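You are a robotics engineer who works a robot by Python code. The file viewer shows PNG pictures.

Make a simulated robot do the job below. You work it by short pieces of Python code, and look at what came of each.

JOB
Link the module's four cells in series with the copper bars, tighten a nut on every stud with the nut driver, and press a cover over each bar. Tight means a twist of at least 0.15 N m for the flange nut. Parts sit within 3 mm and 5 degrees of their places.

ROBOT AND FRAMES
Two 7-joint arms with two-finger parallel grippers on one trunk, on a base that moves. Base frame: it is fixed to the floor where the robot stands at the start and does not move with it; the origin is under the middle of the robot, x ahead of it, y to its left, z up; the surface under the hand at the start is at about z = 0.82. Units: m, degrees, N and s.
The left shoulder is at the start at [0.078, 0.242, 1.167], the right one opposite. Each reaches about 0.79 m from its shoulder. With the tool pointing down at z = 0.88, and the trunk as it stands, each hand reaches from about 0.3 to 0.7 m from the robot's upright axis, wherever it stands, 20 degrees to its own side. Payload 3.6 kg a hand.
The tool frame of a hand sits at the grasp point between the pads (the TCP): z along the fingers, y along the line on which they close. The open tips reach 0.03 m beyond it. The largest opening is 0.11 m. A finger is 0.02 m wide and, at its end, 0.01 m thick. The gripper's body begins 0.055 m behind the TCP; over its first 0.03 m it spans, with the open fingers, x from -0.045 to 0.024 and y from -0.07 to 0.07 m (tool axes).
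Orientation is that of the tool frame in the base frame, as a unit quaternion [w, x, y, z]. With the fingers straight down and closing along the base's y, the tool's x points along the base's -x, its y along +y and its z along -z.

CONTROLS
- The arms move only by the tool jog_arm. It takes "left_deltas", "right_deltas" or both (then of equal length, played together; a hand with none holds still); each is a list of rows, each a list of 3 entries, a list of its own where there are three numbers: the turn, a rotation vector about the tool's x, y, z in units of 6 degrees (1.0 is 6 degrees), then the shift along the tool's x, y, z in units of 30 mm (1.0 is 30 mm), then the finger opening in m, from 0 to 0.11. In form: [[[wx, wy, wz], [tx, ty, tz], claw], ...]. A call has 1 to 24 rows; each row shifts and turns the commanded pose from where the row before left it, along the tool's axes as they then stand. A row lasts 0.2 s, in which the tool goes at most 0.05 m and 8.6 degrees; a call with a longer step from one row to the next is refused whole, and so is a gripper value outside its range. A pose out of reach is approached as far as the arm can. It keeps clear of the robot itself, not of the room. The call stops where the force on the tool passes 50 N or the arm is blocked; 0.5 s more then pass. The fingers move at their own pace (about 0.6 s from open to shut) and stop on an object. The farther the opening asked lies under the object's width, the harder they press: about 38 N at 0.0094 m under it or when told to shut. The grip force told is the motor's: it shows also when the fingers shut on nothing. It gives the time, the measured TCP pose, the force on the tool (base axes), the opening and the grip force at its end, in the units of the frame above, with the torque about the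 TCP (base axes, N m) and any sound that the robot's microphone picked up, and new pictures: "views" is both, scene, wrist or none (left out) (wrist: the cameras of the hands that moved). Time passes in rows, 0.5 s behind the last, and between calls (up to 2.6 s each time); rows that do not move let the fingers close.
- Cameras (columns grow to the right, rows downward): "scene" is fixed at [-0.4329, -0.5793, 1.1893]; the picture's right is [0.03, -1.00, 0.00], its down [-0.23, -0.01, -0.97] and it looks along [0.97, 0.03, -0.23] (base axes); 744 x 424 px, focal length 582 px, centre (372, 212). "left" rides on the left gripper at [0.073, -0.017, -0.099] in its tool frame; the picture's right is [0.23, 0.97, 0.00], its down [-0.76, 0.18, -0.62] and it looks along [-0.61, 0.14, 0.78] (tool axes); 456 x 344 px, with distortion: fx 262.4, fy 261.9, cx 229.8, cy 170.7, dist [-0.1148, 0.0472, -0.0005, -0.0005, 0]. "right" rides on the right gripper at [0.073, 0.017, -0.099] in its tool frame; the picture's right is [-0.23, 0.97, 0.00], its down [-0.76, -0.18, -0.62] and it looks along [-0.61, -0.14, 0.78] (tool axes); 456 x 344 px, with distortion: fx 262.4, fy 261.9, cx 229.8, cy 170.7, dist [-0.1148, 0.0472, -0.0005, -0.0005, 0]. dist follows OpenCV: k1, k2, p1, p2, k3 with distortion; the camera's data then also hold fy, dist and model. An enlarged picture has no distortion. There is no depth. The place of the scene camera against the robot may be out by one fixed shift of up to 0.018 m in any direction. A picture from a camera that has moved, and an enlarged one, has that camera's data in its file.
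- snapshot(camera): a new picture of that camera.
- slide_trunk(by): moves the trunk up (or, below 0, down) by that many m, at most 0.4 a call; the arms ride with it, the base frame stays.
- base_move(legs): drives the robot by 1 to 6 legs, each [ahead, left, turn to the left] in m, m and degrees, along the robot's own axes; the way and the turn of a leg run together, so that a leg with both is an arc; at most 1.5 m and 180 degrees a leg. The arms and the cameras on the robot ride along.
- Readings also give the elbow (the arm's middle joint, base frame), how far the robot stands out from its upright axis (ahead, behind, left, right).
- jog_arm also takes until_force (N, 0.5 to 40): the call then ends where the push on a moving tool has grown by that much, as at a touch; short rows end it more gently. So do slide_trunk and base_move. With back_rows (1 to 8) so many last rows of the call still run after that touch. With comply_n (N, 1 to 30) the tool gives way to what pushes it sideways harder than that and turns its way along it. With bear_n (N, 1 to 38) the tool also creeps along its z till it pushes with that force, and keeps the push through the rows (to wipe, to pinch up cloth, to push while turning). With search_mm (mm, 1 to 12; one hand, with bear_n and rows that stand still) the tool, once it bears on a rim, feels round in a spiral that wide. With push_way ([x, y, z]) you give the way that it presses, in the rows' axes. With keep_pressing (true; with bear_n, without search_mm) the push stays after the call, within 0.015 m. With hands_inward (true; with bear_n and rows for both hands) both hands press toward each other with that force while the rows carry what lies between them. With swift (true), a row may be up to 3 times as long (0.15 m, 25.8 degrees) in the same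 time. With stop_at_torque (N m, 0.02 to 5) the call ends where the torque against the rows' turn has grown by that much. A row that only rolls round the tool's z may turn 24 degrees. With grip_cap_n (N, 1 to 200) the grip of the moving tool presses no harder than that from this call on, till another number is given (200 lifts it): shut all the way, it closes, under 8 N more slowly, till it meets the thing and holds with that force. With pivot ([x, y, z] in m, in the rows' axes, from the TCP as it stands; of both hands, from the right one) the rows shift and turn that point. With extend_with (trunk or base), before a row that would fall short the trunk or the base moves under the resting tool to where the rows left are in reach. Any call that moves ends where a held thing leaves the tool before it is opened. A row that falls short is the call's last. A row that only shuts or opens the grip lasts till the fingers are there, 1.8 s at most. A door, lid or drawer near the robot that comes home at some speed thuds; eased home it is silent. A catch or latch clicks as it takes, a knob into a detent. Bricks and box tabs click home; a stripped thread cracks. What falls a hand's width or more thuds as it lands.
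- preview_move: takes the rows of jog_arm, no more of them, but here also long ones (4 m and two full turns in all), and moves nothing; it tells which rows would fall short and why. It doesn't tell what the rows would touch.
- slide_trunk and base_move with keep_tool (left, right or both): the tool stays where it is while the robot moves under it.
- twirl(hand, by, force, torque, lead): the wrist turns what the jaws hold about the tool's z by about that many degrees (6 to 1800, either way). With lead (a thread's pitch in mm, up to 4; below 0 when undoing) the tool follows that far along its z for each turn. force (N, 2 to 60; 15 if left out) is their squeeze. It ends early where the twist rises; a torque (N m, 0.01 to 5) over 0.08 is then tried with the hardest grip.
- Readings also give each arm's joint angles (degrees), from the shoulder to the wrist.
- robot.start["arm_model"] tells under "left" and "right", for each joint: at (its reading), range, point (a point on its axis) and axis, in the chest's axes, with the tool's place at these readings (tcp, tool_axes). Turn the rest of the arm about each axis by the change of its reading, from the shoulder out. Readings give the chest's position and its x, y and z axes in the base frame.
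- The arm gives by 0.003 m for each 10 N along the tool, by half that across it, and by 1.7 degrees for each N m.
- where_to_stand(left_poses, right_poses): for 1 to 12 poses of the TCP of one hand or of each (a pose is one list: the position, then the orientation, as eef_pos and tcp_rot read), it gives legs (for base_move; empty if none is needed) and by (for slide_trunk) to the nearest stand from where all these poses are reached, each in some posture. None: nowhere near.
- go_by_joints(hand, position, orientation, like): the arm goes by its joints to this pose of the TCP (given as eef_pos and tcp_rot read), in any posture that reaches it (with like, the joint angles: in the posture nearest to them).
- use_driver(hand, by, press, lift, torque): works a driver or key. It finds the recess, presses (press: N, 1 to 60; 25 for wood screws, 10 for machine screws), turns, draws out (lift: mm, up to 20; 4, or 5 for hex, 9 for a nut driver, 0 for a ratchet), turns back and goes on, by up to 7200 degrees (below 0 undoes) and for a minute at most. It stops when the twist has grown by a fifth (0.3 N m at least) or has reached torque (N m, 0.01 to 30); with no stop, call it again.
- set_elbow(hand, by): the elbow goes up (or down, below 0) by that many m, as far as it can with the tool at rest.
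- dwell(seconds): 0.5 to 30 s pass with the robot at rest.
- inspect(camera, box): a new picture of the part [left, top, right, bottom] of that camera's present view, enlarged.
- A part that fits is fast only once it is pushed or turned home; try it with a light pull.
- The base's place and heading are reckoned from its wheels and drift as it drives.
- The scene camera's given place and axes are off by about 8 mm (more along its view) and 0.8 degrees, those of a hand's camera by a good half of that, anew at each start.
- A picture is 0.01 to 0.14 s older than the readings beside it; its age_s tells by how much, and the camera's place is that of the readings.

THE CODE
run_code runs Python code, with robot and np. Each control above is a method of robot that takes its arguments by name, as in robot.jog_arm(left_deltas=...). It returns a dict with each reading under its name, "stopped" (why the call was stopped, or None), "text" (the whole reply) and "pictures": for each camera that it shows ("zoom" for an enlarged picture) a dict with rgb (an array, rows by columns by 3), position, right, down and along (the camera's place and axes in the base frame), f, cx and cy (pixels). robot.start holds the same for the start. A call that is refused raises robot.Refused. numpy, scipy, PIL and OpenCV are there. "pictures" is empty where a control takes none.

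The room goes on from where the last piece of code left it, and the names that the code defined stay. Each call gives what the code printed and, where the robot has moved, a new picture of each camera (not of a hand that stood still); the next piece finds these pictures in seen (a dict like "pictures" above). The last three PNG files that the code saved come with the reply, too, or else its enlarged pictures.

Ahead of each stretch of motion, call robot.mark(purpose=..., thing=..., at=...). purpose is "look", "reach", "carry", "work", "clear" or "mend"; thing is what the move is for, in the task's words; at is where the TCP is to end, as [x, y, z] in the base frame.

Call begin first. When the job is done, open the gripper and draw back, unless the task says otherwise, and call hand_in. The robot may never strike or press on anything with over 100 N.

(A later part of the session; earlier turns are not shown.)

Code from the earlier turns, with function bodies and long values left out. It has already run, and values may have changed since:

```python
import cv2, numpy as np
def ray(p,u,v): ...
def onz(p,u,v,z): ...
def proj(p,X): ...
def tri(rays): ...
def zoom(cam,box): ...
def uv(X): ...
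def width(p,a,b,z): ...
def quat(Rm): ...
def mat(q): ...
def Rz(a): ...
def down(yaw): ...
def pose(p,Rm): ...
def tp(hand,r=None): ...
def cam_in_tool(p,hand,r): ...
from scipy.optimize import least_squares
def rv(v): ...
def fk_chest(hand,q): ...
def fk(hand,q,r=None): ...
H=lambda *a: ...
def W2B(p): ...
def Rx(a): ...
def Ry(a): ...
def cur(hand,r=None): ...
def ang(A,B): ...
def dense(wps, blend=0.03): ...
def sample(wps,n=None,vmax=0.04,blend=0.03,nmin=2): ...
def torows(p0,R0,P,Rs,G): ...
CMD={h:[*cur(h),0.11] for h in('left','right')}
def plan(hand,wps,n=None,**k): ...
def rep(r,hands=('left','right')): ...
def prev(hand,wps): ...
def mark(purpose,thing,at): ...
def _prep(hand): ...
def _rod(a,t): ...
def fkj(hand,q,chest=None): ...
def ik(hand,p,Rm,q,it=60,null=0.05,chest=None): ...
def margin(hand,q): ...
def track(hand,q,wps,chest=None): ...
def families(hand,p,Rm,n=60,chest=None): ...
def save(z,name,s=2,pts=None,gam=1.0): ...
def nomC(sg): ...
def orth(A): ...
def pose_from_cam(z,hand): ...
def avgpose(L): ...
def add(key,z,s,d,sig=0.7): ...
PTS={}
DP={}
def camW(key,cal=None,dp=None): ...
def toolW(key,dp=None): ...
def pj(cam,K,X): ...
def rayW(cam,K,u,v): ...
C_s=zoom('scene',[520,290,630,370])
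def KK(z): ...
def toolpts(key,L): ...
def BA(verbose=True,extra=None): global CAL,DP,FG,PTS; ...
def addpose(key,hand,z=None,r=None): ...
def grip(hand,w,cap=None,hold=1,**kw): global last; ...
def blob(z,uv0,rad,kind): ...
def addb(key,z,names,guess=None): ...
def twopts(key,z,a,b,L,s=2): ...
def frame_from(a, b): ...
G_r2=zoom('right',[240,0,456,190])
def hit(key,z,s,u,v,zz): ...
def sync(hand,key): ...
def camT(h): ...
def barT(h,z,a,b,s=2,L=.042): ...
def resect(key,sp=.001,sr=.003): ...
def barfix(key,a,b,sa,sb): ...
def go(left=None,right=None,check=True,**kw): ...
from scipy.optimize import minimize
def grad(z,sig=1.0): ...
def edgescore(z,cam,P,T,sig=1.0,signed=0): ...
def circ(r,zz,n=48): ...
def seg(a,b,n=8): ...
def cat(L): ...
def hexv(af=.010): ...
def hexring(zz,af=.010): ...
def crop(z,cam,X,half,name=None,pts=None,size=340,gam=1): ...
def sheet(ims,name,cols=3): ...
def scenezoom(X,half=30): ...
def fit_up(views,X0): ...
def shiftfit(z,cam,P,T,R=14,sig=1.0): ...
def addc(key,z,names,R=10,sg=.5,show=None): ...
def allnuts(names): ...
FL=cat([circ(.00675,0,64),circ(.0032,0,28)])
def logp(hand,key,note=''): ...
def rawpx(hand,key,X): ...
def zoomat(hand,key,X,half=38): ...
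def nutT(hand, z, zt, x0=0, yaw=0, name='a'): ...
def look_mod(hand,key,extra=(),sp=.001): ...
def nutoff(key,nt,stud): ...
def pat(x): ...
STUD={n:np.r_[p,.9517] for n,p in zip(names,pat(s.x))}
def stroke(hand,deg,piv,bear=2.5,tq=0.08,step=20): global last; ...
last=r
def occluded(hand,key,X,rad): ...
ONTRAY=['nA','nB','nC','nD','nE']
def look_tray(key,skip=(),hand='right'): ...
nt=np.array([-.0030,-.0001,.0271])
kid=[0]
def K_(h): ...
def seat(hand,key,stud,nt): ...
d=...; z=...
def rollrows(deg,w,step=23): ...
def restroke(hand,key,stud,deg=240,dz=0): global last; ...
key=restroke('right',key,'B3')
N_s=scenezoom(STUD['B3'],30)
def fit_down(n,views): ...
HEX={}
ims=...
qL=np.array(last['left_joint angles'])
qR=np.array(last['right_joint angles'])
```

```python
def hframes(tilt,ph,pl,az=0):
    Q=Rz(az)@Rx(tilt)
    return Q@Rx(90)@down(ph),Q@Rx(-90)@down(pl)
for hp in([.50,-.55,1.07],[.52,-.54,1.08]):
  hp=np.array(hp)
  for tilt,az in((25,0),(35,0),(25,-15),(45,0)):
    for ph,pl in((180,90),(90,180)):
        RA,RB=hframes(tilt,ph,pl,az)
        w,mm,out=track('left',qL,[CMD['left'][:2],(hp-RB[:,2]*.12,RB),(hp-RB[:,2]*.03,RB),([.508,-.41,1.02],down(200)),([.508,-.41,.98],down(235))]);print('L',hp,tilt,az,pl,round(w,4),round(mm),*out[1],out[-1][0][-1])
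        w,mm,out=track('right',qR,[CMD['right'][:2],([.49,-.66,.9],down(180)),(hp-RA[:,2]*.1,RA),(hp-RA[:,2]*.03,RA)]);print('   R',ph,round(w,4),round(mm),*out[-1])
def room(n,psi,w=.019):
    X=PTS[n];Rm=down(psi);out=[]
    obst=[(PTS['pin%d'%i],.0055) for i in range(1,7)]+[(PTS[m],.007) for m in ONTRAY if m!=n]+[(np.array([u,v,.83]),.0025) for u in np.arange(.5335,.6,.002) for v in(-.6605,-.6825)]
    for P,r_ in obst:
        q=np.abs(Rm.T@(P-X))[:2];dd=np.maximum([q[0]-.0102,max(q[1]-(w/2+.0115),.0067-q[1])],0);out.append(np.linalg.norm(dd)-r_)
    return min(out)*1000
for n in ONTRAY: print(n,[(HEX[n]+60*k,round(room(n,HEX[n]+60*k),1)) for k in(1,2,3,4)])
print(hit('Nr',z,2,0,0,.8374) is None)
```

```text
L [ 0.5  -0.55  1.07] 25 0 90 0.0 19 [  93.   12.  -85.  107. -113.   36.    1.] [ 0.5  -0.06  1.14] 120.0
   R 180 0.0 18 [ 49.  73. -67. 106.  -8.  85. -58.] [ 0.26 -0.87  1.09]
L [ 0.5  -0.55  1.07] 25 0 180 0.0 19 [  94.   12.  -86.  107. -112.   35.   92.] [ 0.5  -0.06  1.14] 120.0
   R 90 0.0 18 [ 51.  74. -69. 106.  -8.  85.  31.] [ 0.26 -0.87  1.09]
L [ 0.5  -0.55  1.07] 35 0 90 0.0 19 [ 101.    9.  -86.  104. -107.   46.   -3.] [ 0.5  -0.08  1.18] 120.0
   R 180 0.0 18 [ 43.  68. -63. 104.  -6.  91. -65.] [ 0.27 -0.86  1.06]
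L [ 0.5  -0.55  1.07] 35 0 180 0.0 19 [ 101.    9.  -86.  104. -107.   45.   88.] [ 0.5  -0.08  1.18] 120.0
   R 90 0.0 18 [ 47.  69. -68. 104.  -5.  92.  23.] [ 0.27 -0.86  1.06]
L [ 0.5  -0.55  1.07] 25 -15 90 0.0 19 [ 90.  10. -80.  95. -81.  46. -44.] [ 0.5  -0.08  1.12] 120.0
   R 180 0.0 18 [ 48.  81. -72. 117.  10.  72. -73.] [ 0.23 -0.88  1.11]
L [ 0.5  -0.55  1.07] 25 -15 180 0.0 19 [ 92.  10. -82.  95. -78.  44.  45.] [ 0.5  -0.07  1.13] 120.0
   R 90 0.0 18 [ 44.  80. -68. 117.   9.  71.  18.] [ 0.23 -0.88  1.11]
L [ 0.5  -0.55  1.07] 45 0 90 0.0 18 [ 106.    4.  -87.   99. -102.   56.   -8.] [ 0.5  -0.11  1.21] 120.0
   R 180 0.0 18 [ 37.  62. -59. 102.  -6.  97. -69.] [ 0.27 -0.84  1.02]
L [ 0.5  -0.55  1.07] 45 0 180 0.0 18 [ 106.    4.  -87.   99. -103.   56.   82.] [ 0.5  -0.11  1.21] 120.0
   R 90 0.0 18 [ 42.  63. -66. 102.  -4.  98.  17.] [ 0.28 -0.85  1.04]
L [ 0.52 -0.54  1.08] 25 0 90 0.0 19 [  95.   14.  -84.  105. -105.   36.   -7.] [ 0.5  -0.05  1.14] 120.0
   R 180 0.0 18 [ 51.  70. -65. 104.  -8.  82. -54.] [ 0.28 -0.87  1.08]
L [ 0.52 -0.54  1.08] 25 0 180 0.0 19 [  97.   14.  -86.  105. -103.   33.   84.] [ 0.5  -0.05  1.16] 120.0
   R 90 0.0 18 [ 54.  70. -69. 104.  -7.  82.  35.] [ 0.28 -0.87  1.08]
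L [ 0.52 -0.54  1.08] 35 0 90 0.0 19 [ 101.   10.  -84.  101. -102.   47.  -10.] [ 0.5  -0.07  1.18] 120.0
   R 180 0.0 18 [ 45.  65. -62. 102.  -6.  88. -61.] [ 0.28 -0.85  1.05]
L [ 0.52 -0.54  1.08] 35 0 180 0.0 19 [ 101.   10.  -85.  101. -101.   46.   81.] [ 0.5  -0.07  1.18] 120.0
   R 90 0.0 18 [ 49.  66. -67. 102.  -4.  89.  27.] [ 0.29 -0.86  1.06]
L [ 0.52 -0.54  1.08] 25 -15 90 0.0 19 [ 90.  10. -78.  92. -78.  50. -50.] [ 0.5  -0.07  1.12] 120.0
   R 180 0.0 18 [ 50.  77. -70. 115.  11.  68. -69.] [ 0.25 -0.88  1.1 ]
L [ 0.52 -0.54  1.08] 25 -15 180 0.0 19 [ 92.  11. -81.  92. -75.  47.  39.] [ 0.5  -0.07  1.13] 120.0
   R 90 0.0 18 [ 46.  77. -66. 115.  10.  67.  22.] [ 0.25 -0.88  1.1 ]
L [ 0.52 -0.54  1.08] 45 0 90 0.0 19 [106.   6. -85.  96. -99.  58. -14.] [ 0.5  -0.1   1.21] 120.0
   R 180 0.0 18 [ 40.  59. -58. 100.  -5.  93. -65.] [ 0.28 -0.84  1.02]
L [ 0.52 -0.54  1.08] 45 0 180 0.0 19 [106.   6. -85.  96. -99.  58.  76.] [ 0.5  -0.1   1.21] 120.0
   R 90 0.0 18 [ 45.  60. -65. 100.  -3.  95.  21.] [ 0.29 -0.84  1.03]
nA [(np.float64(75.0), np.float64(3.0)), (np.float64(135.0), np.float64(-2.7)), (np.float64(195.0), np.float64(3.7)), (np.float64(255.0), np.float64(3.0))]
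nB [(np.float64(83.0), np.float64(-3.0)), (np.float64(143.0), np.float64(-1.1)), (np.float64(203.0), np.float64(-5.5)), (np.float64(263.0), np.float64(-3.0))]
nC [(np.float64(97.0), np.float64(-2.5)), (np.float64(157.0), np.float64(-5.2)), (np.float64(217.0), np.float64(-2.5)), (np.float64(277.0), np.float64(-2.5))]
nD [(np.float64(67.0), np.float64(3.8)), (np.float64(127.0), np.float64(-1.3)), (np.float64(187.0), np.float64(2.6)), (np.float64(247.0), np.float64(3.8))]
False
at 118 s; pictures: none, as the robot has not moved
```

```python
print(hit('scene',C_s,1.5,417,428,.8374),hit('scene',C_s,1.5,568,452,.8374))
mark('clear','second nut',CMD['right'][0]+[0,0,.04])
r=grip('right',0.019)
n='nD';psi=187;X=PTS[n];Rn=down(psi);g=np.array([X[0],X[1],X[2]-.0023+.0299])
p0=CMD['right'][0]
mark('reach','third nut',g)
r=go(right=[(p0+[0,0,.045],None),([.51,-.65,1.02],down(160),.019),(g+[0,0,.07],Rn),(g+[0,0,.014],Rn)],blend=0.02,hold=1)
key=K_('r');z=look_tray(key);save(z,'a',pts=pj(camW(key),KK(z),allnuts([n]))-.5)
N_s=scenezoom(STUD['B3'],30);save(N_s,'b',s=1)
```

```text
[ 0.532  -0.6599  0.8374] [ 0.5315 -0.6837  0.8374]
t 118.6 stopped: None
right p [ 0.6131 -0.4126  0.9804] err mm [-0.6  0.5 -0.9] rot [ 0.06 -0.1  -0.11] F [-0.4  0.2 -0.6] M [-0.01 -0.03 -0.01] w 0.0194 gf 0.1 q [93.8, 21.1, -82.0, 91.5, -135.5, 118.4, 119.4]
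  | right joints allow a turn about the tool's z of: [70.0, -300.0]
t 122.8 stopped: None
right p [ 0.4883 -0.731   0.8747] err mm [ 0.4  1.4 -0.3] rot [0.2  0.16 0.19] F [-0.2 -1.2  0.7] M [-0.02 -0.01 -0.03] w 0.0194 gf 0.0 q [89.7, 80.3, -99.8, 118.8, -126.6, 88.1, 6.5]
  | right joints allow a turn about the tool's z of: [160.0, -180.0]
k7r resect [ 0.4876 -0.7319  0.8743] [-0.5  0.2 -0.3] [0.06 0.04 0.04] rms 0.45 n 9
k7r resect [ 0.4876 -0.7319  0.8743] [-0.5  0.2 -0.3] [0.06 0.04 0.04] rms 0.49 n 9
[('nA', [0.7, 1.2], 0.78), ('nB', [-0.1, -1.3], 0.72), ('nC', [-0.6, -0.6], 0.91), ('nD', [-0.7, 0.6], 0.84), ('pin1', [-0.2, 1.3], 0.72), ('pin2', [-0.2, -0.2], 0.7), ('pin3', [0.7, 0.3], 0.69), ('pin4', [0.5, -0.5], 0.67), ('pin5', [0.0, 0.1], 0.65)]
true-cmd [-0.26  0.55 -0.71] read-true [0.69 0.83 0.39]
at 123 s; pictures: scene, right, a.png, b.png
```

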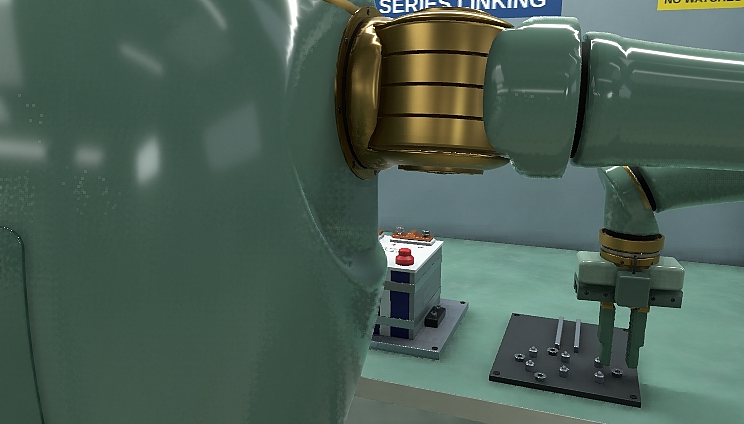

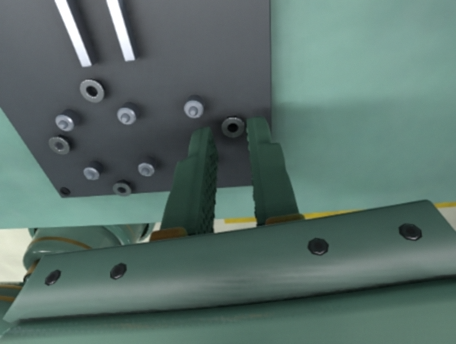

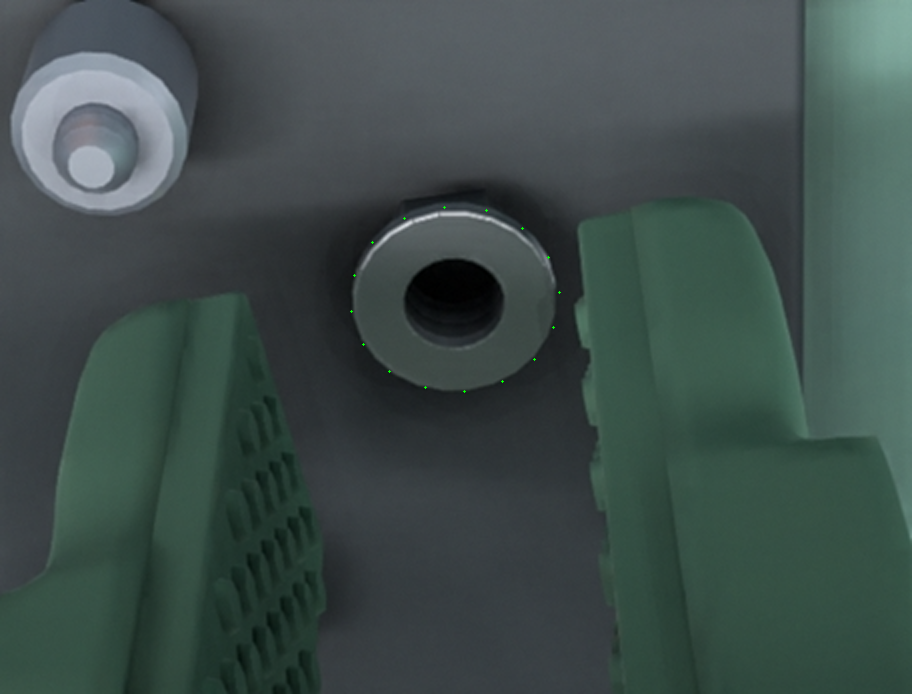

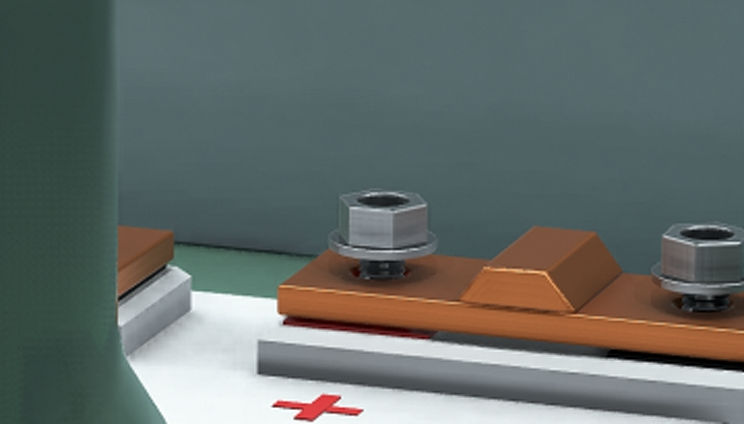

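```python
def pickdown(n,key,Rn,dx=0,depth=.0025,w=.018):
    X=PTS[n];g=np.array([X[0],X[1],X[2]-depth+.0299])+Rn[:,0]*dx
    sync('right',key)
    r=go(right=[(g+[0,0,.008],Rn,w),(g,Rn,w)],vmax=.004,blend=.002,until_force=4)
    if r['stopped']:raise RuntimeError('touched')
    key=K_('r');z=look_tray(key);e=toolW(key)[0]-g;print('off',e*1000);sync('right',key)
    if abs(e[2])>.0005 or np.abs(e[:2]).max()>.0009:
        go(right=[(g,Rn,.016)],vmax=.003);key=K_('r');z=look_tray(key);print('off',(toolW(key)[0]-g)*1000);sync('right',key)
    r=grip('right',0.0,cap=10)
    ONTRAY.remove(n)
    key=K_('r');z=look_tray(key);sync('right',key)
    zt=toolW(key)[0][2]-X[2];return key,z,zt
def flangeT(hand,z,zt,x0=0,name='a'):
    cam=camT(hand);a=np.radians(np.r_[np.linspace(-55,55,18),np.linspace(130,230,16)])
    m=cat([(np.stack([.00675*np.cos(a),.00675*np.sin(a),0*a],1),np.stack([-np.sin(a),np.cos(a),0*a],1)),circ(.0033,0,30)]);best=None
    for dx in np.arange(-2,2.1,.5):
        f=lambda x:-edgescore(z,cam,m[0]+[x[0]*1e-3,x[1]*1e-3,zt],m[1],1.5)
        s=minimize(f,[x0*1e3+dx,0],method='Nelder-Mead',options=dict(initial_simplex=np.array([x0*1e3+dx,0])+np.array([[0,0],[.3,0],[0,.2]]),xatol=.01,fatol=1e-4))
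        if best is None or s.fun<best.fun:best=s
    c=np.array([best.x[0]*1e-3,best.x[1]*1e-3,zt]);save(z,name,pts=pj(cam,KK(z),m[0]+c)-.5,gam=.7);print('flange in tool',(c*1000).round(2),round(-best.fun,2));return c
key,z,zt=pickdown(n,key,Rn)
fa=flangeT('right',z,zt)
N_s=scenezoom(X,25);save(N_s,'b',s=1,gam=.7)
```

```text
t 124.6 stopped: None
right p [ 0.4866 -0.7336  0.8604] err mm [-1.3 -1.2 -0.4] rot [0.17 0.27 0.08] F [-0.7 -0.2 -0.2] M [0.   0.02 0.01] w 0.02 gf 0.0 q [87.8, 79.7, -100.4, 117.6, -126.9, 85.5, 7.6]
  | right joints allow a turn about the tool's z of: [160.0, -180.0]
k8r resect [ 0.4874 -0.7332  0.8603] [ 0.   0.1 -0.1] [ 0.06  0.05 -0.02] rms 0.52 n 9
k8r resect [ 0.4874 -0.7332  0.8603] [ 0.   0.1 -0.1] [ 0.06  0.06 -0.02] rms 0.52 n 9
[('nA', [1.0, 1.0], 0.76), ('nB', [-0.1, -1.3], 0.72), ('nC', [-0.5, -0.8], 0.87), ('nD', [-0.9, 0.3], 0.89), ('pin1', [-0.2, 1.4], 0.73), ('pin2', [-0.2, -0.1], 0.67), ('pin3', [0.8, 0.4], 0.68), ('pin4', [0.7, -0.6], 0.64), ('pin5', [-0.3, -0.1], 0.66)]
true-cmd [-0.44 -0.83 -0.51] read-true [-0.87 -0.39  0.08]
off [-0.4419 -0.8271 -0.507 ]
t 125.8 stopped: None
right p [ 0.4885 -0.7315  0.86  ] err mm [ 0.6  0.9 -0.8] rot [-0.06 -0.25 -0.03] F [ 0.1 -1.   1. ] M [-0.01  0.03  0.06] w 0.0171 gf 0.0 q [87.7, 79.7, -100.3, 117.9, -127.3, 85.2, 8.0]
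  | right joints allow a turn about the tool's z of: [160.0, -180.0]
k9r resect [ 0.4883 -0.7326  0.8606] [ 0.3 -0.2  0.2] [ 0.07 -0.06  0.02] rms 0.51 n 9
k9r resect [ 0.4883 -0.7326  0.8606] [ 0.3 -0.2  0.2] [ 0.07 -0.06  0.02] rms 0.52 n 9
[('nA', [0.5, 1.3], 0.8), ('nB', [0.3, -1.2], 0.72), ('nC', [0.0, -1.1], 0.88), ('nD', [-1.2, 0.4], 0.88), ('pin1', [0.0, 1.3], 0.73), ('pin2', [-0.1, -0.6], 0.68), ('pin3', [0.7, 0.0], 0.69), ('pin4', [0.4, -0.4], 0.63), ('pin5', [-0.4, 0.1], 0.66)]
true-cmd [ 0.39 -0.16 -0.25] read-true [ 0.2   1.07 -0.57]
off [ 0.3943 -0.1581 -0.2528]
t 126.6 stopped: None
right p [ 0.4883 -0.7335  0.8609] err mm [ 0.  -0.9  0.3] rot [-0.12  0.03 -0.05] F [0.  0.2 0. ] M [0.02 0.02 0.02] w 0.0128 gf 7.1 q [87.8, 79.7, -100.2, 117.9, -127.2, 85.4, 7.9]
  | right joints allow a turn about the tool's z of: [160.0, -180.0]
k10r resect [ 0.4882 -0.7327  0.8611] [-0.   0.3  0.2] [ 0.09  0.   -0.01] rms 0.44 n 8
k10r resect [ 0.4882 -0.7327  0.8611] [-0.   0.3  0.2] [ 0.08  0.01 -0.  ] rms 0.43 n 8
[('nA', [0.3, 0.9], 0.81), ('nB', [0.2, -1.1], 0.71), ('nC', [-0.1, -0.6], 0.86), ('pin1', [0.1, 1.4], 0.72), ('pin2', [-0.2, -0.3], 0.69), ('pin3', [0.2, 0.3], 0.69), ('pin4', [0.3, -0.6], 0.64), ('pin5', [-0.5, -0.1], 0.65)]
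true-cmd [-0.04 -0.15  0.54] read-true [ 0.07 -0.74 -0.21]
flange in tool [ 0.04 -0.21 27.69] 0.77
at 127 s; pictures: scene, right, a.png, b.png
```

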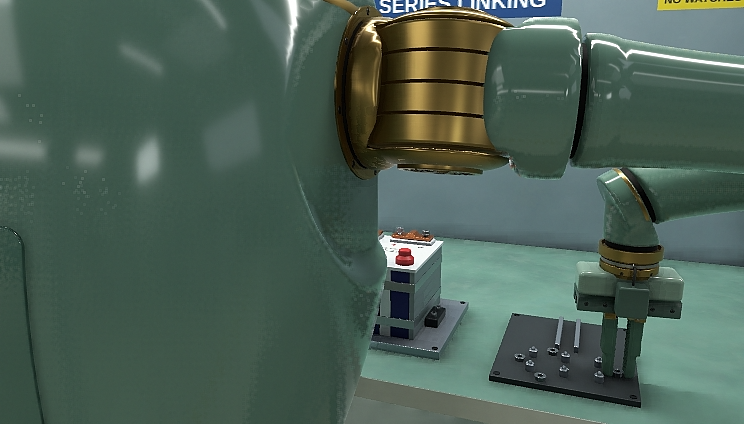

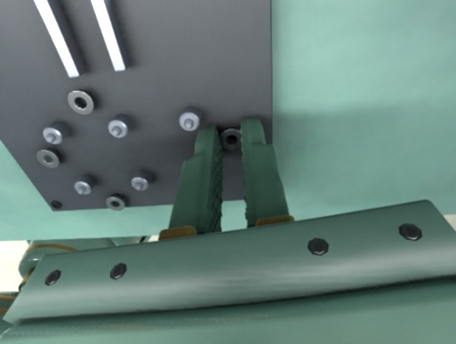

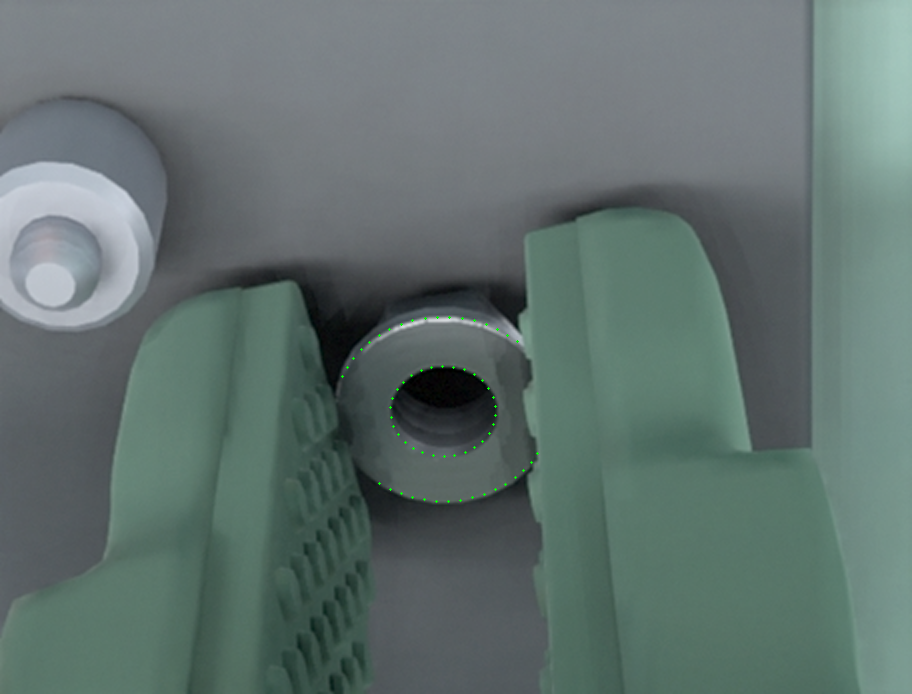

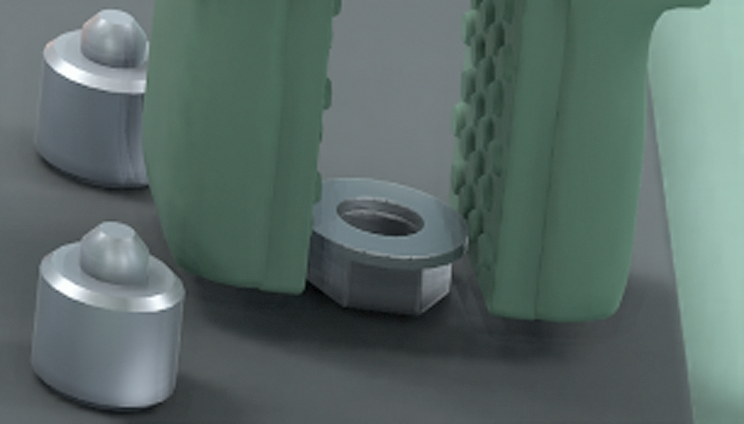

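```python
HP=np.array([.51,-.545,1.07])
def hand_frames(n,Rpick):
    RA,_=hframes(35,180,90)
    nrm=Rpick.T@np.array([np.cos(np.radians(HEX[n])),np.sin(np.radians(HEX[n])),0]);nw=RA@nrm
    best=None
    for pl in np.arange(62,124,.5):
        RB=hframes(35,180,pl)[1];q=RB.T@nw;a=(np.degrees(np.arctan2(q[1],q[0]))-90+30)%60-30
        if best is None or abs(a)<best[0]:best=(abs(a),pl,RB)
    print('left roll',best[1],best[0]);return RA,best[2]
RA,RB=hand_frames(n,CMD['right'][1])
pA=HP-RA[:,2]*.03
def pB(gap): return HP-RB[:,2]*(.03+gap)
pr=CMD['right'][0]
wr=[(pr+[0,0,.04],CMD['right'][1]),(np.array([.50,-.68,.98]),Rx(50)@down(183)),(pA-RA[:,2]*.03,RA),(pA,RA),(pA,RA)]
wl=[(CMD['left'][0],CMD['left'][1]),(np.array([.5,-.33,1.15]),Rx(-50)@down(45)),(pB(.06),RB),(pB(.015),RB),(pB(.0005),RB)]
print(robot.preview_move(right_deltas=torows(*CMD['right'][:2],[w[0] for w in wr],[w[1] for w in wr],[0]*5),left_deltas=torows(*CMD['left'][:2],[w[0] for w in wl],[w[1] for w in wl],[.016]*5))['text'])
```

```text
left roll 90.0 0.004115289119113186
every row is in reach
at 127 s; pictures: scene
```

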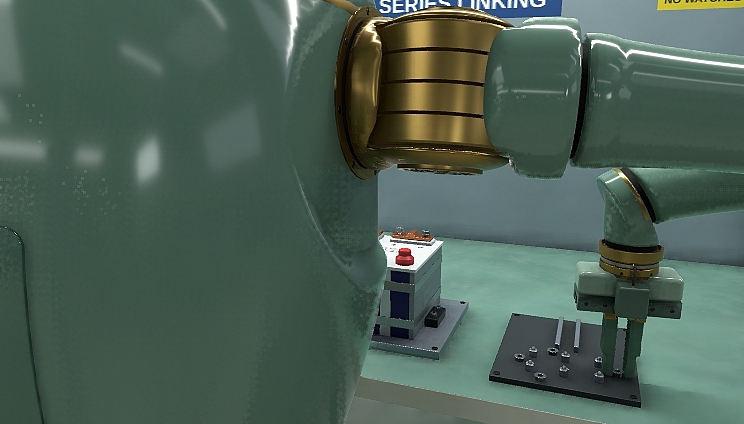

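```python
mark('carry','third nut',pA)
wr=[(pr+[0,0,.045],None),([.50,-.69,.99],Rx(45)@down(183)),([.508,-.63,1.04],Rx(105)@down(180)),(pA-RA[:,2]*.02,RA),(pA,RA)]
wl=[([.5,-.30,1.15],Rx(-50)@down(45),.06),(pB(.09),RB,.018),(pB(.012),RB,.018)]
r=go(right=wr,left=wl,blend=.02,hold=1)
def hpics(key):
    zr=zoom('right',[185,75,275,165]);zl=zoom('left',[185,75,275,165]);addpose(key+'r','right',zr);addpose(key+'l','left',zl);return zr,zl
def tipmodel(w): return np.array([[sx*.0099,sy*(w/2+.001),.0299] for sx in(1,-1) for sy in(1,-1)])
def drawh(key,zr,zl,fa):
    pa,Ra=toolW(key+'r');pb,Rb=toolW(key+'l')
    A=pa+tipmodel(last['right_grip_width'])@Ra.T;B=pb+tipmodel(last['left_grip_width'])@Rb.T
    hx=pa+(hexring(.006)[0]@Rz(NY).T+fa)@Ra.T
    save(zr,'a',pts=pj(camW(key+'r'),KK(zr),np.vstack([A,B]))-.5,gam=.75);save(zl,'b',pts=pj(camW(key+'l'),KK(zl),np.vstack([A,B,hx]))-.5,gam=.75)
NY=0
zr,zl=hpics('h1');drawh('h1',zr,zl,fa);fa2=flangeT('right',zoom('right',[195,95,271,171]),zt,name='c')
```

```text
t 131.8 stopped: None
left p [ 0.509  -0.5108  1.0924] err mm [-1.  -0.2 -1.7] rot [ 0.4  -0.02  0.05] F [0.8 0.3 0.7] M [ 0.    0.02 -0.01] w 0.0177 gf 0.1 q [102.4, 11.6, -86.8, 104.9, -103.1, 44.6, -5.1]
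right p [ 0.5102 -0.5676  1.0514] err mm [ 0.2  1.9 -1.4] rot [-0.23  0.12 -0.  ] F [-0.8 -0.1  0.5] M [ 0.03  0.02 -0.01] w 0.0128 gf 6.9 q [70.4, 67.5, -96.9, 102.1, 1.3, 95.9, -76.4]
  | left joints allow a turn about the tool's z of: [170.0, -220.0]
  | right joints allow a turn about the tool's z of: [270.0, -160.0]
flange in tool [-0.21 -0.08 27.69] 0.67
at 132 s; pictures: scene, right, left, a.png, b.png, c.png
```

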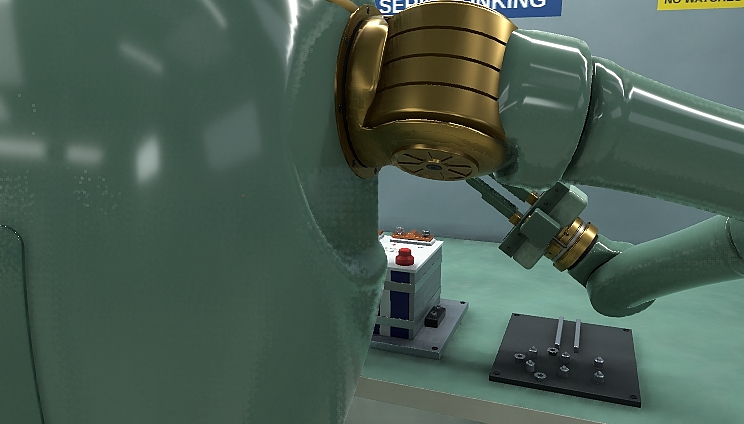

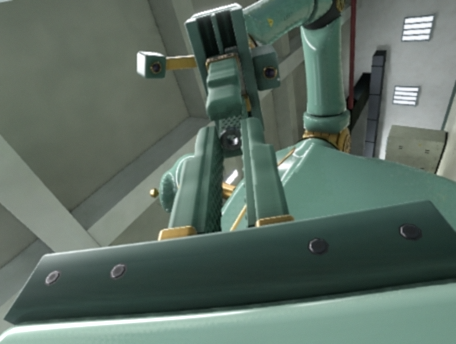

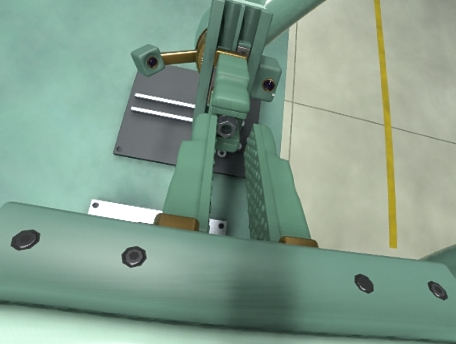

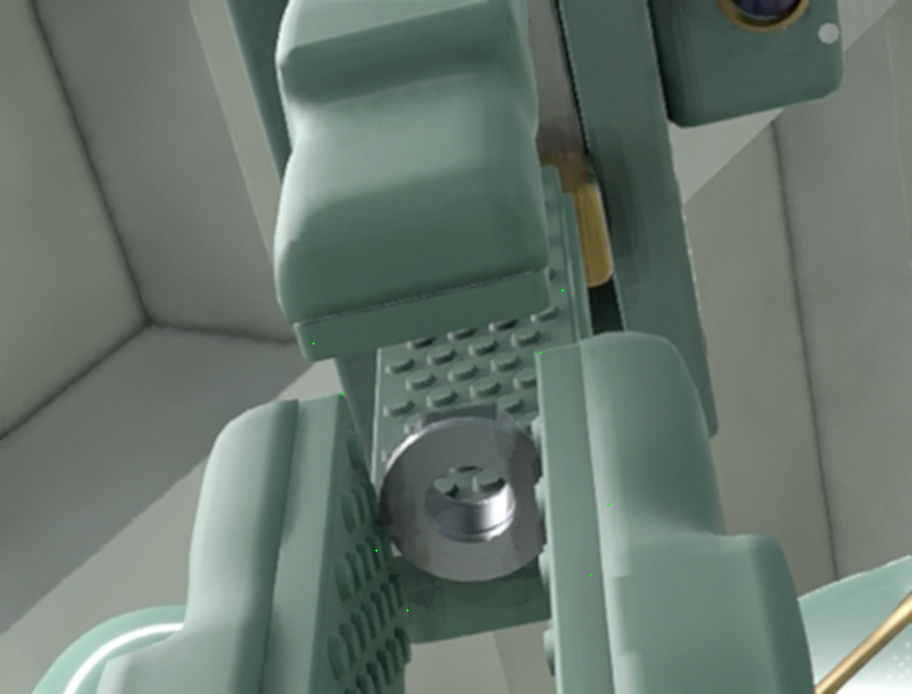

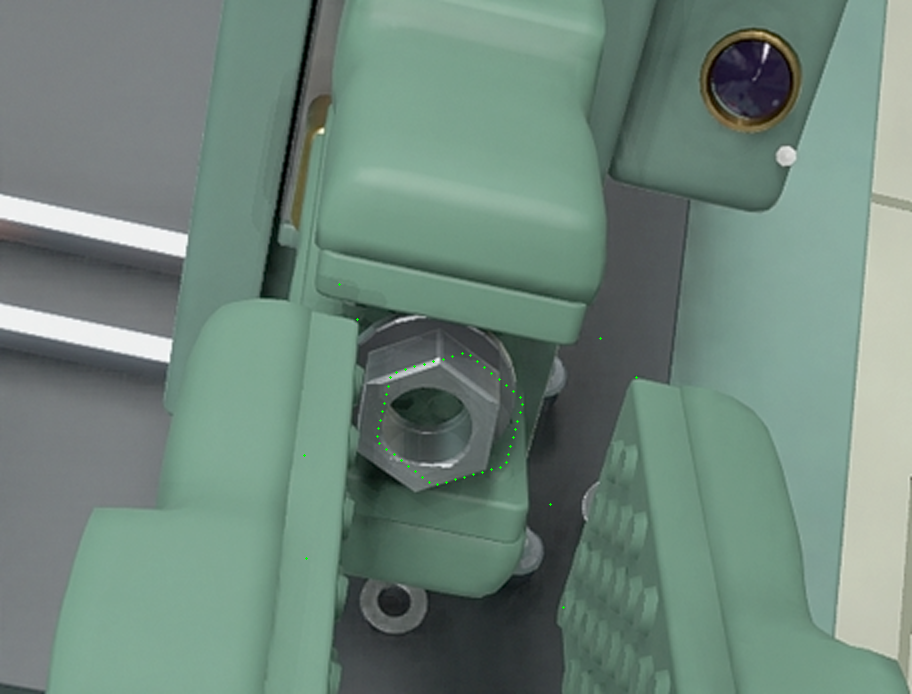

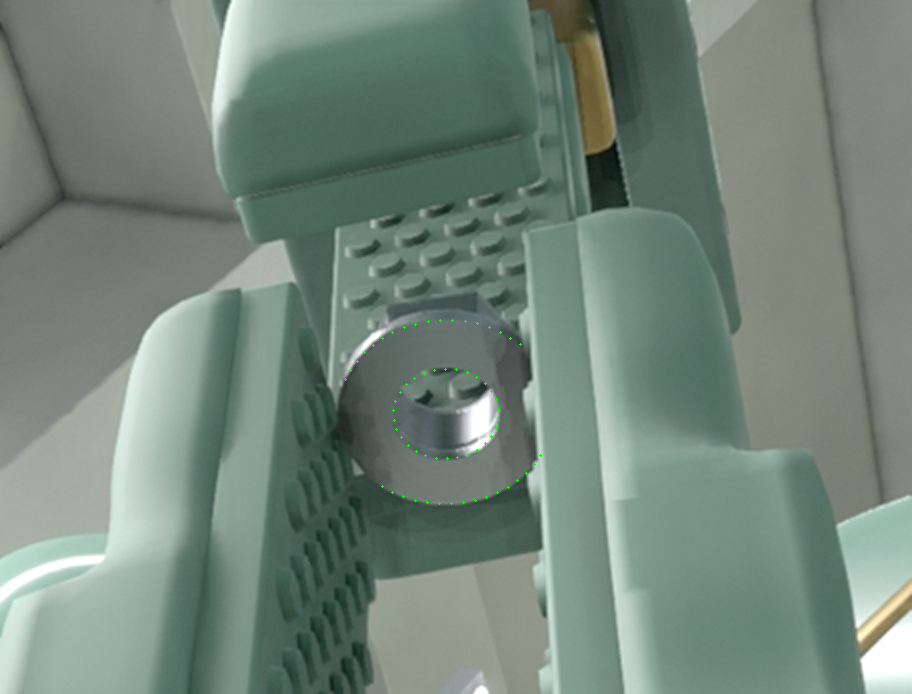

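```python
def padmodel(w,sy):
    y0=sy*(w/2+.001);y1=sy*(w/2+.0043);zz=.0299
    return cat([seg([-.009,y0,zz],[.009,y0,zz],16),seg([-.009,y1,zz],[.009,y1,zz],16),seg([.0099,y0,zz],[.0099,y1,zz],6),seg([-.0099,y0,zz],[-.0099,y1,zz],6)])
def tf(m,p,Rm): return m[0]@Rm.T+p,m[1]@Rm.T
def relfit(key,zr,zl,fa,NY,R=22,show=True):
    for it in range(2):
        pa,Ra=toolW(key+'r');pb,Rb=toolW(key+'l');ca=camW(key+'r');cb=camW(key+'l')
        sa=np.sign((Ra.T@(cb[0]-pa))[1]);sb=np.sign((Rb.T@(ca[0]-pb))[1])
        hexm=cat([hexring(.006),circ(.0032,.006,24)]);hexm=tf(tf(hexm,fa,Rz(NY)),pa,Ra)
        padA=tf(padmodel(last['right_grip_width'],sa),pa,Ra);padB=tf(padmodel(last['left_grip_width'],sb),pb,Rb)
        mA=cat([hexm,padA])
        dA,sA=shiftfit(zl,cb,*mA,R if it==0 else 4,1.3);dB,sB=shiftfit(zr,ca,*padB,R if it==0 else 4,1.3)
        XA=mA[0].mean(0);XB=padB[0].mean(0);oA=pj(cb,KK(zl),XA)[0]+dA;oB=pj(ca,KK(zr),XB)[0]+dB
        f=lambda t:np.r_[pj((cb[0]+t,cb[1]),KK(zl),XA)[0]-oA,pj(ca,KK(zr),XB+t)[0]-oB]
        s=least_squares(f,np.zeros(3),x_scale=1e-3)
        DP[key+'l']=DP.get(key+'l',np.zeros(6))+np.r_[s.x,0,0,0]
        print('shift',dA.round(1),dB.round(1),'score',round(sA,2),round(sB,2),'res px',s.fun.round(1),'t mm',(s.x*1000).round(2))
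    pb,Rb=toolW(key+'l');cb=camW(key+'l')
    padB=tf(padmodel(last['left_grip_width'],sb),pb,Rb)
    if show:save(zr,'a',pts=pj(ca,KK(zr),padB[0])-.5,gam=.75);save(zl,'b',pts=pj(cb,KK(zl),mA[0])-.5,gam=.75)
    top=Rb.T@(pa+Ra@(fa+[0,0,.006])-pb);gap=(Rb.T@(pa+Ra@[0,0,.0299]-pb))[2]-.0299
    print('hex top in left tool',(top*1000).round(2),'tip gap',round(gap*1000,2));return top,gap
fa=np.array([-.0001,-.0001,zt])
top,gap=relfit('h1',zr,zl,fa,NY)
```

```text
shift [-12.    2.8] [-5.2 10.6] score 0.7 0.53 res px [-0.5  0.6  0.5 -0.6] t mm [-1.65 -0.35  1.16]
shift [ 0.7 -0.6] [-0.9  0.7] score 0.73 0.53 res px [-0.7  0.7  0.7 -0.8] t mm [0.01 0.   0.04]
hex top in left tool [-1.67 -2.64 37.86] tip gap 11.75
at 132 s; pictures: a.png, b.png
```

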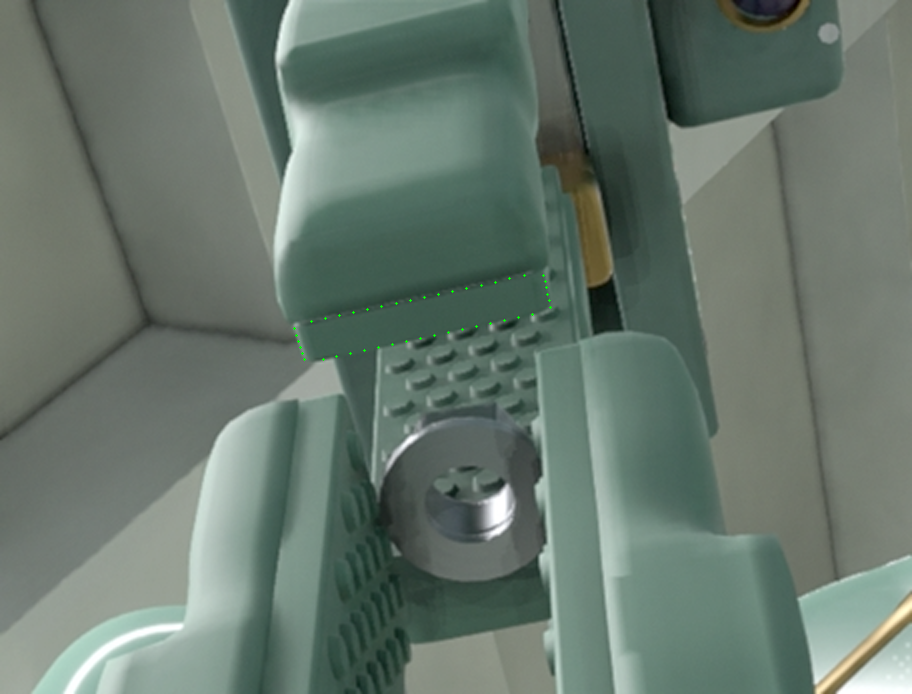

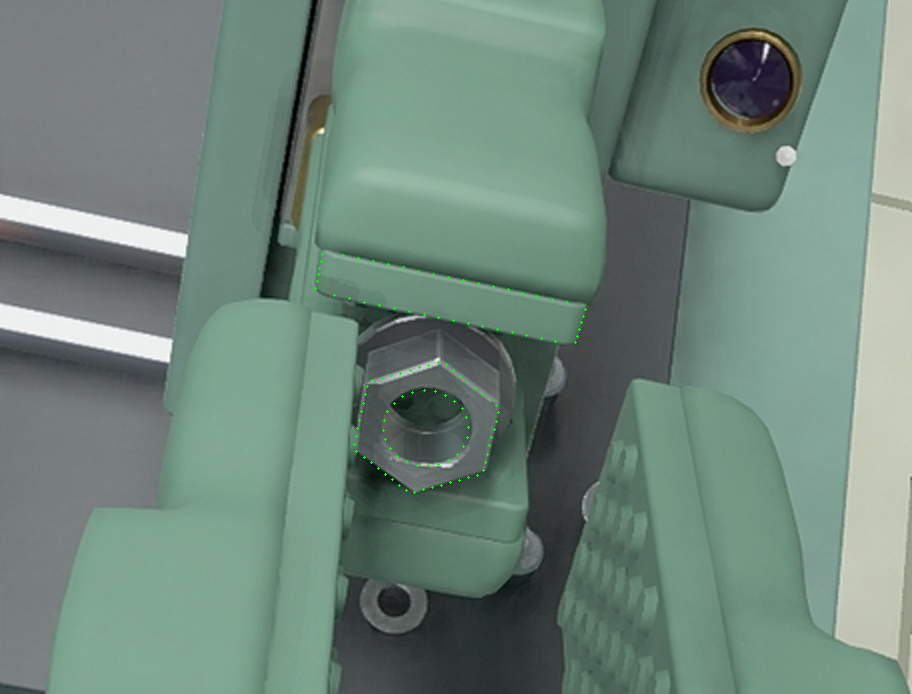

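```python
def closein(key,top,gap,tg=.0008,w=.016):
    sync('left',key+'l');p,Rm=CMD['left'][:2];L=[]
    if gap>.007:L.append((p+Rm@[top[0],top[1],gap-.0055],None,w))
    L.append((p+Rm@[top[0],top[1],gap-tg],None,w))
    return go(left=L,vmax=.004,blend=.001,until_force=2.5)
mark('reach','third nut',pB(.0008))
r=closein('h1',top,gap)
zr,zl=hpics('h2');top,gap=relfit('h2',zr,zl,fa,NY)
```

```text
t 133.6 stopped: None
left p [ 0.51   -0.518   1.0859] err mm [-0.2  1.2 -1.1] rot [ 0.26  0.05 -0.02] F [-0.2  0.   0.4] M [-0.    0.03  0.  ] w 0.0166 gf 0.0 q [101.6, 10.3, -87.4, 103.4, -103.6, 44.1, -5.3]
  | left joints allow a turn about the tool's z of: [170.0, -220.0]
shift [-7.9  1.4] [-4.5  3.1] score 0.67 0.57 res px [ 0.3 -0.3 -0.3  0.4] t mm [-0.87  0.25  1.31]
shift [-0.3  0.3] [ 1.6 -0.2] score 0.71 0.59 res px [ 0.5 -0.6 -0.5  0.6] t mm [-0.   -0.07 -0.24]
hex top in left tool [ 0.14 -0.88 27.89] tip gap 1.78
at 134 s; pictures: scene, left, a.png, b.png
```

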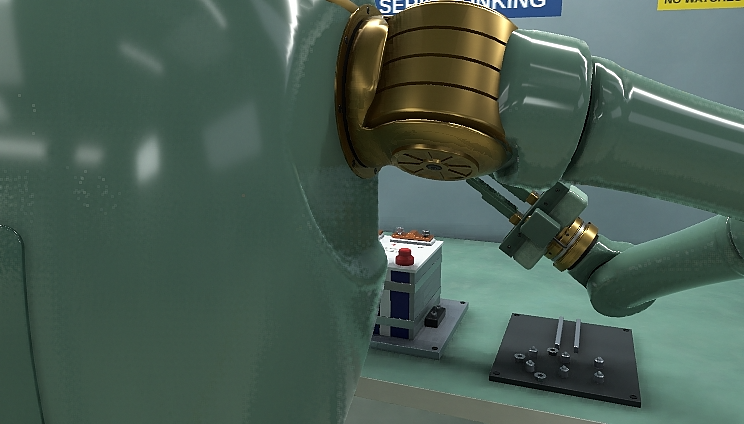

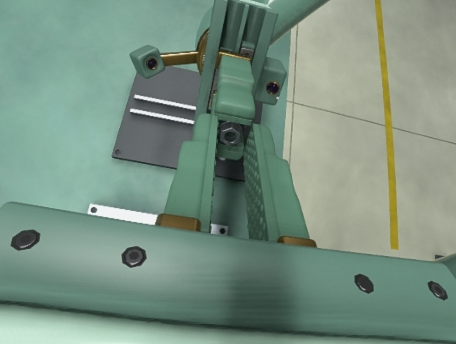

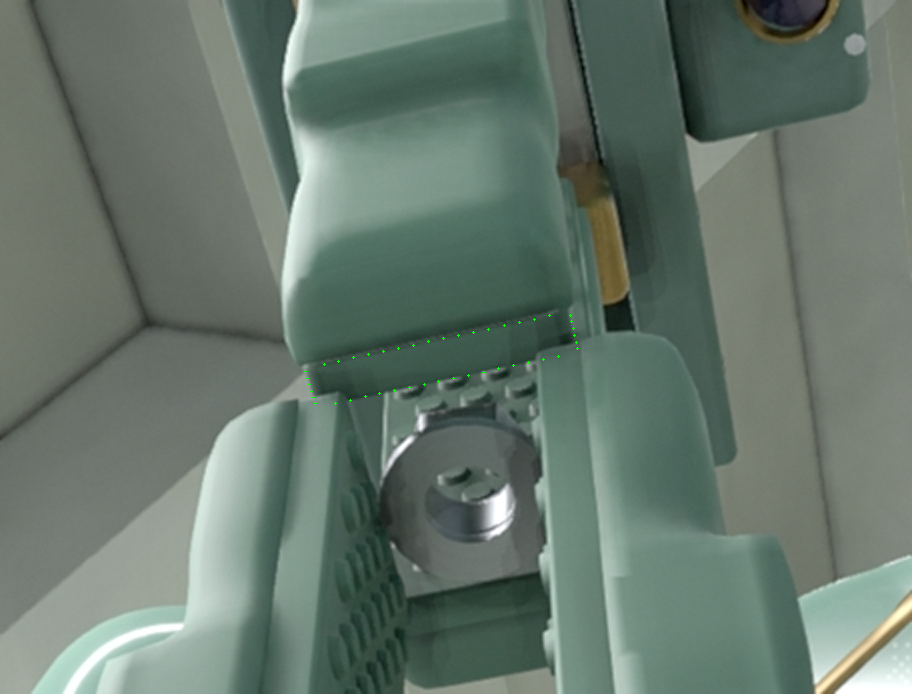

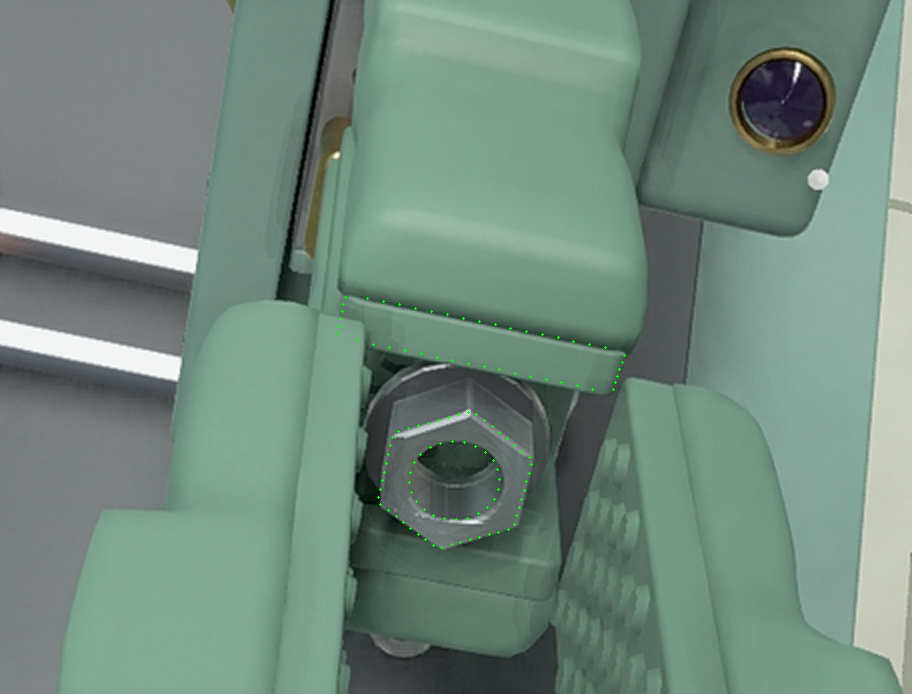

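```python
r=closein('h2',top,gap,tg=.0007,w=.014)
zr,zl=hpics('h3');top,gap=relfit('h3',zr,zl,fa,NY)
if abs(top[1])<.0006 and gap<.0013:
    sync('left','h3l');r=grip('left',0.0,cap=14);rep(r,['right'])
    zr,zl=hpics('h4');top,gap=relfit('h4',zr,zl,fa,NY)
```

```text
t 134.4 stopped: None
left p [ 0.5116 -0.5189  1.0859] err mm [ 1.3  0.5 -1.1] rot [ 0.07  0.01 -0.2 ] F [-0.6  0.8 -0.4] M [ 0.04  0.03 -0.01] w 0.0132 gf 0.1 q [101.6, 10.1, -87.4, 102.9, -103.2, 44.2, -5.9]
  | left joints allow a turn about the tool's z of: [170.0, -220.0]
shift [-8.   3.3] [-3.7  5.3] score 0.66 0.59 res px [ 0.4 -0.4 -0.4  0.4] t mm [-0.9  -0.27  0.82]
shift [-0.4  0.4] [ 0.7 -0.2] score 0.68 0.6 res px [ 0.4 -0.4 -0.4  0.5] t mm [-0.01 -0.03 -0.08]
hex top in left tool [ 0.1   0.47 27.37] tip gap 1.25
t 135.4 stopped: None
left p [ 0.5108 -0.5199  1.086 ] err mm [ 0.4 -0.2 -1.1] rot [ 0.16 -0.03  0.06] F [ 1.7  1.8 -0.8] M [ 0.04 -0.05  0.01] w 0.0097 gf 17.6 q [101.7, 10.1, -87.3, 102.9, -103.2, 44.4, -5.8]
  | left joints allow a turn about the tool's z of: [170.0, -220.0]
t 135.4 stopped: None
right p [ 0.5106 -0.5693  1.0521] err mm [ 0.6  0.3 -0.7] rot [0.06 0.27 0.22] F [-0.5 -2.6 -0.2] M [0.06 0.01 0.07] w 0.0121 gf 11.8 q [70.4, 67.6, -96.9, 102.1, 1.4, 96.1, -76.4]
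  | left joints allow a turn about the tool's z of: [170.0, -220.0]
shift [-2.7  3.7] [-7.7 -0.6] score 0.6 0.52 res px [-0.1  0.1  0.1 -0.1] t mm [-0.11  0.06  1.48]
shift [ 0.5 -0.5] [0.5 0. ] score 0.6 0.5 res px [-0.1  0.1  0.1 -0.1] t mm [ 0.03  0.01 -0.12]
hex top in left tool [-0.18  0.62 27.33] tip gap 1.22
at 135 s; pictures: scene, left, a.png, b.png
```

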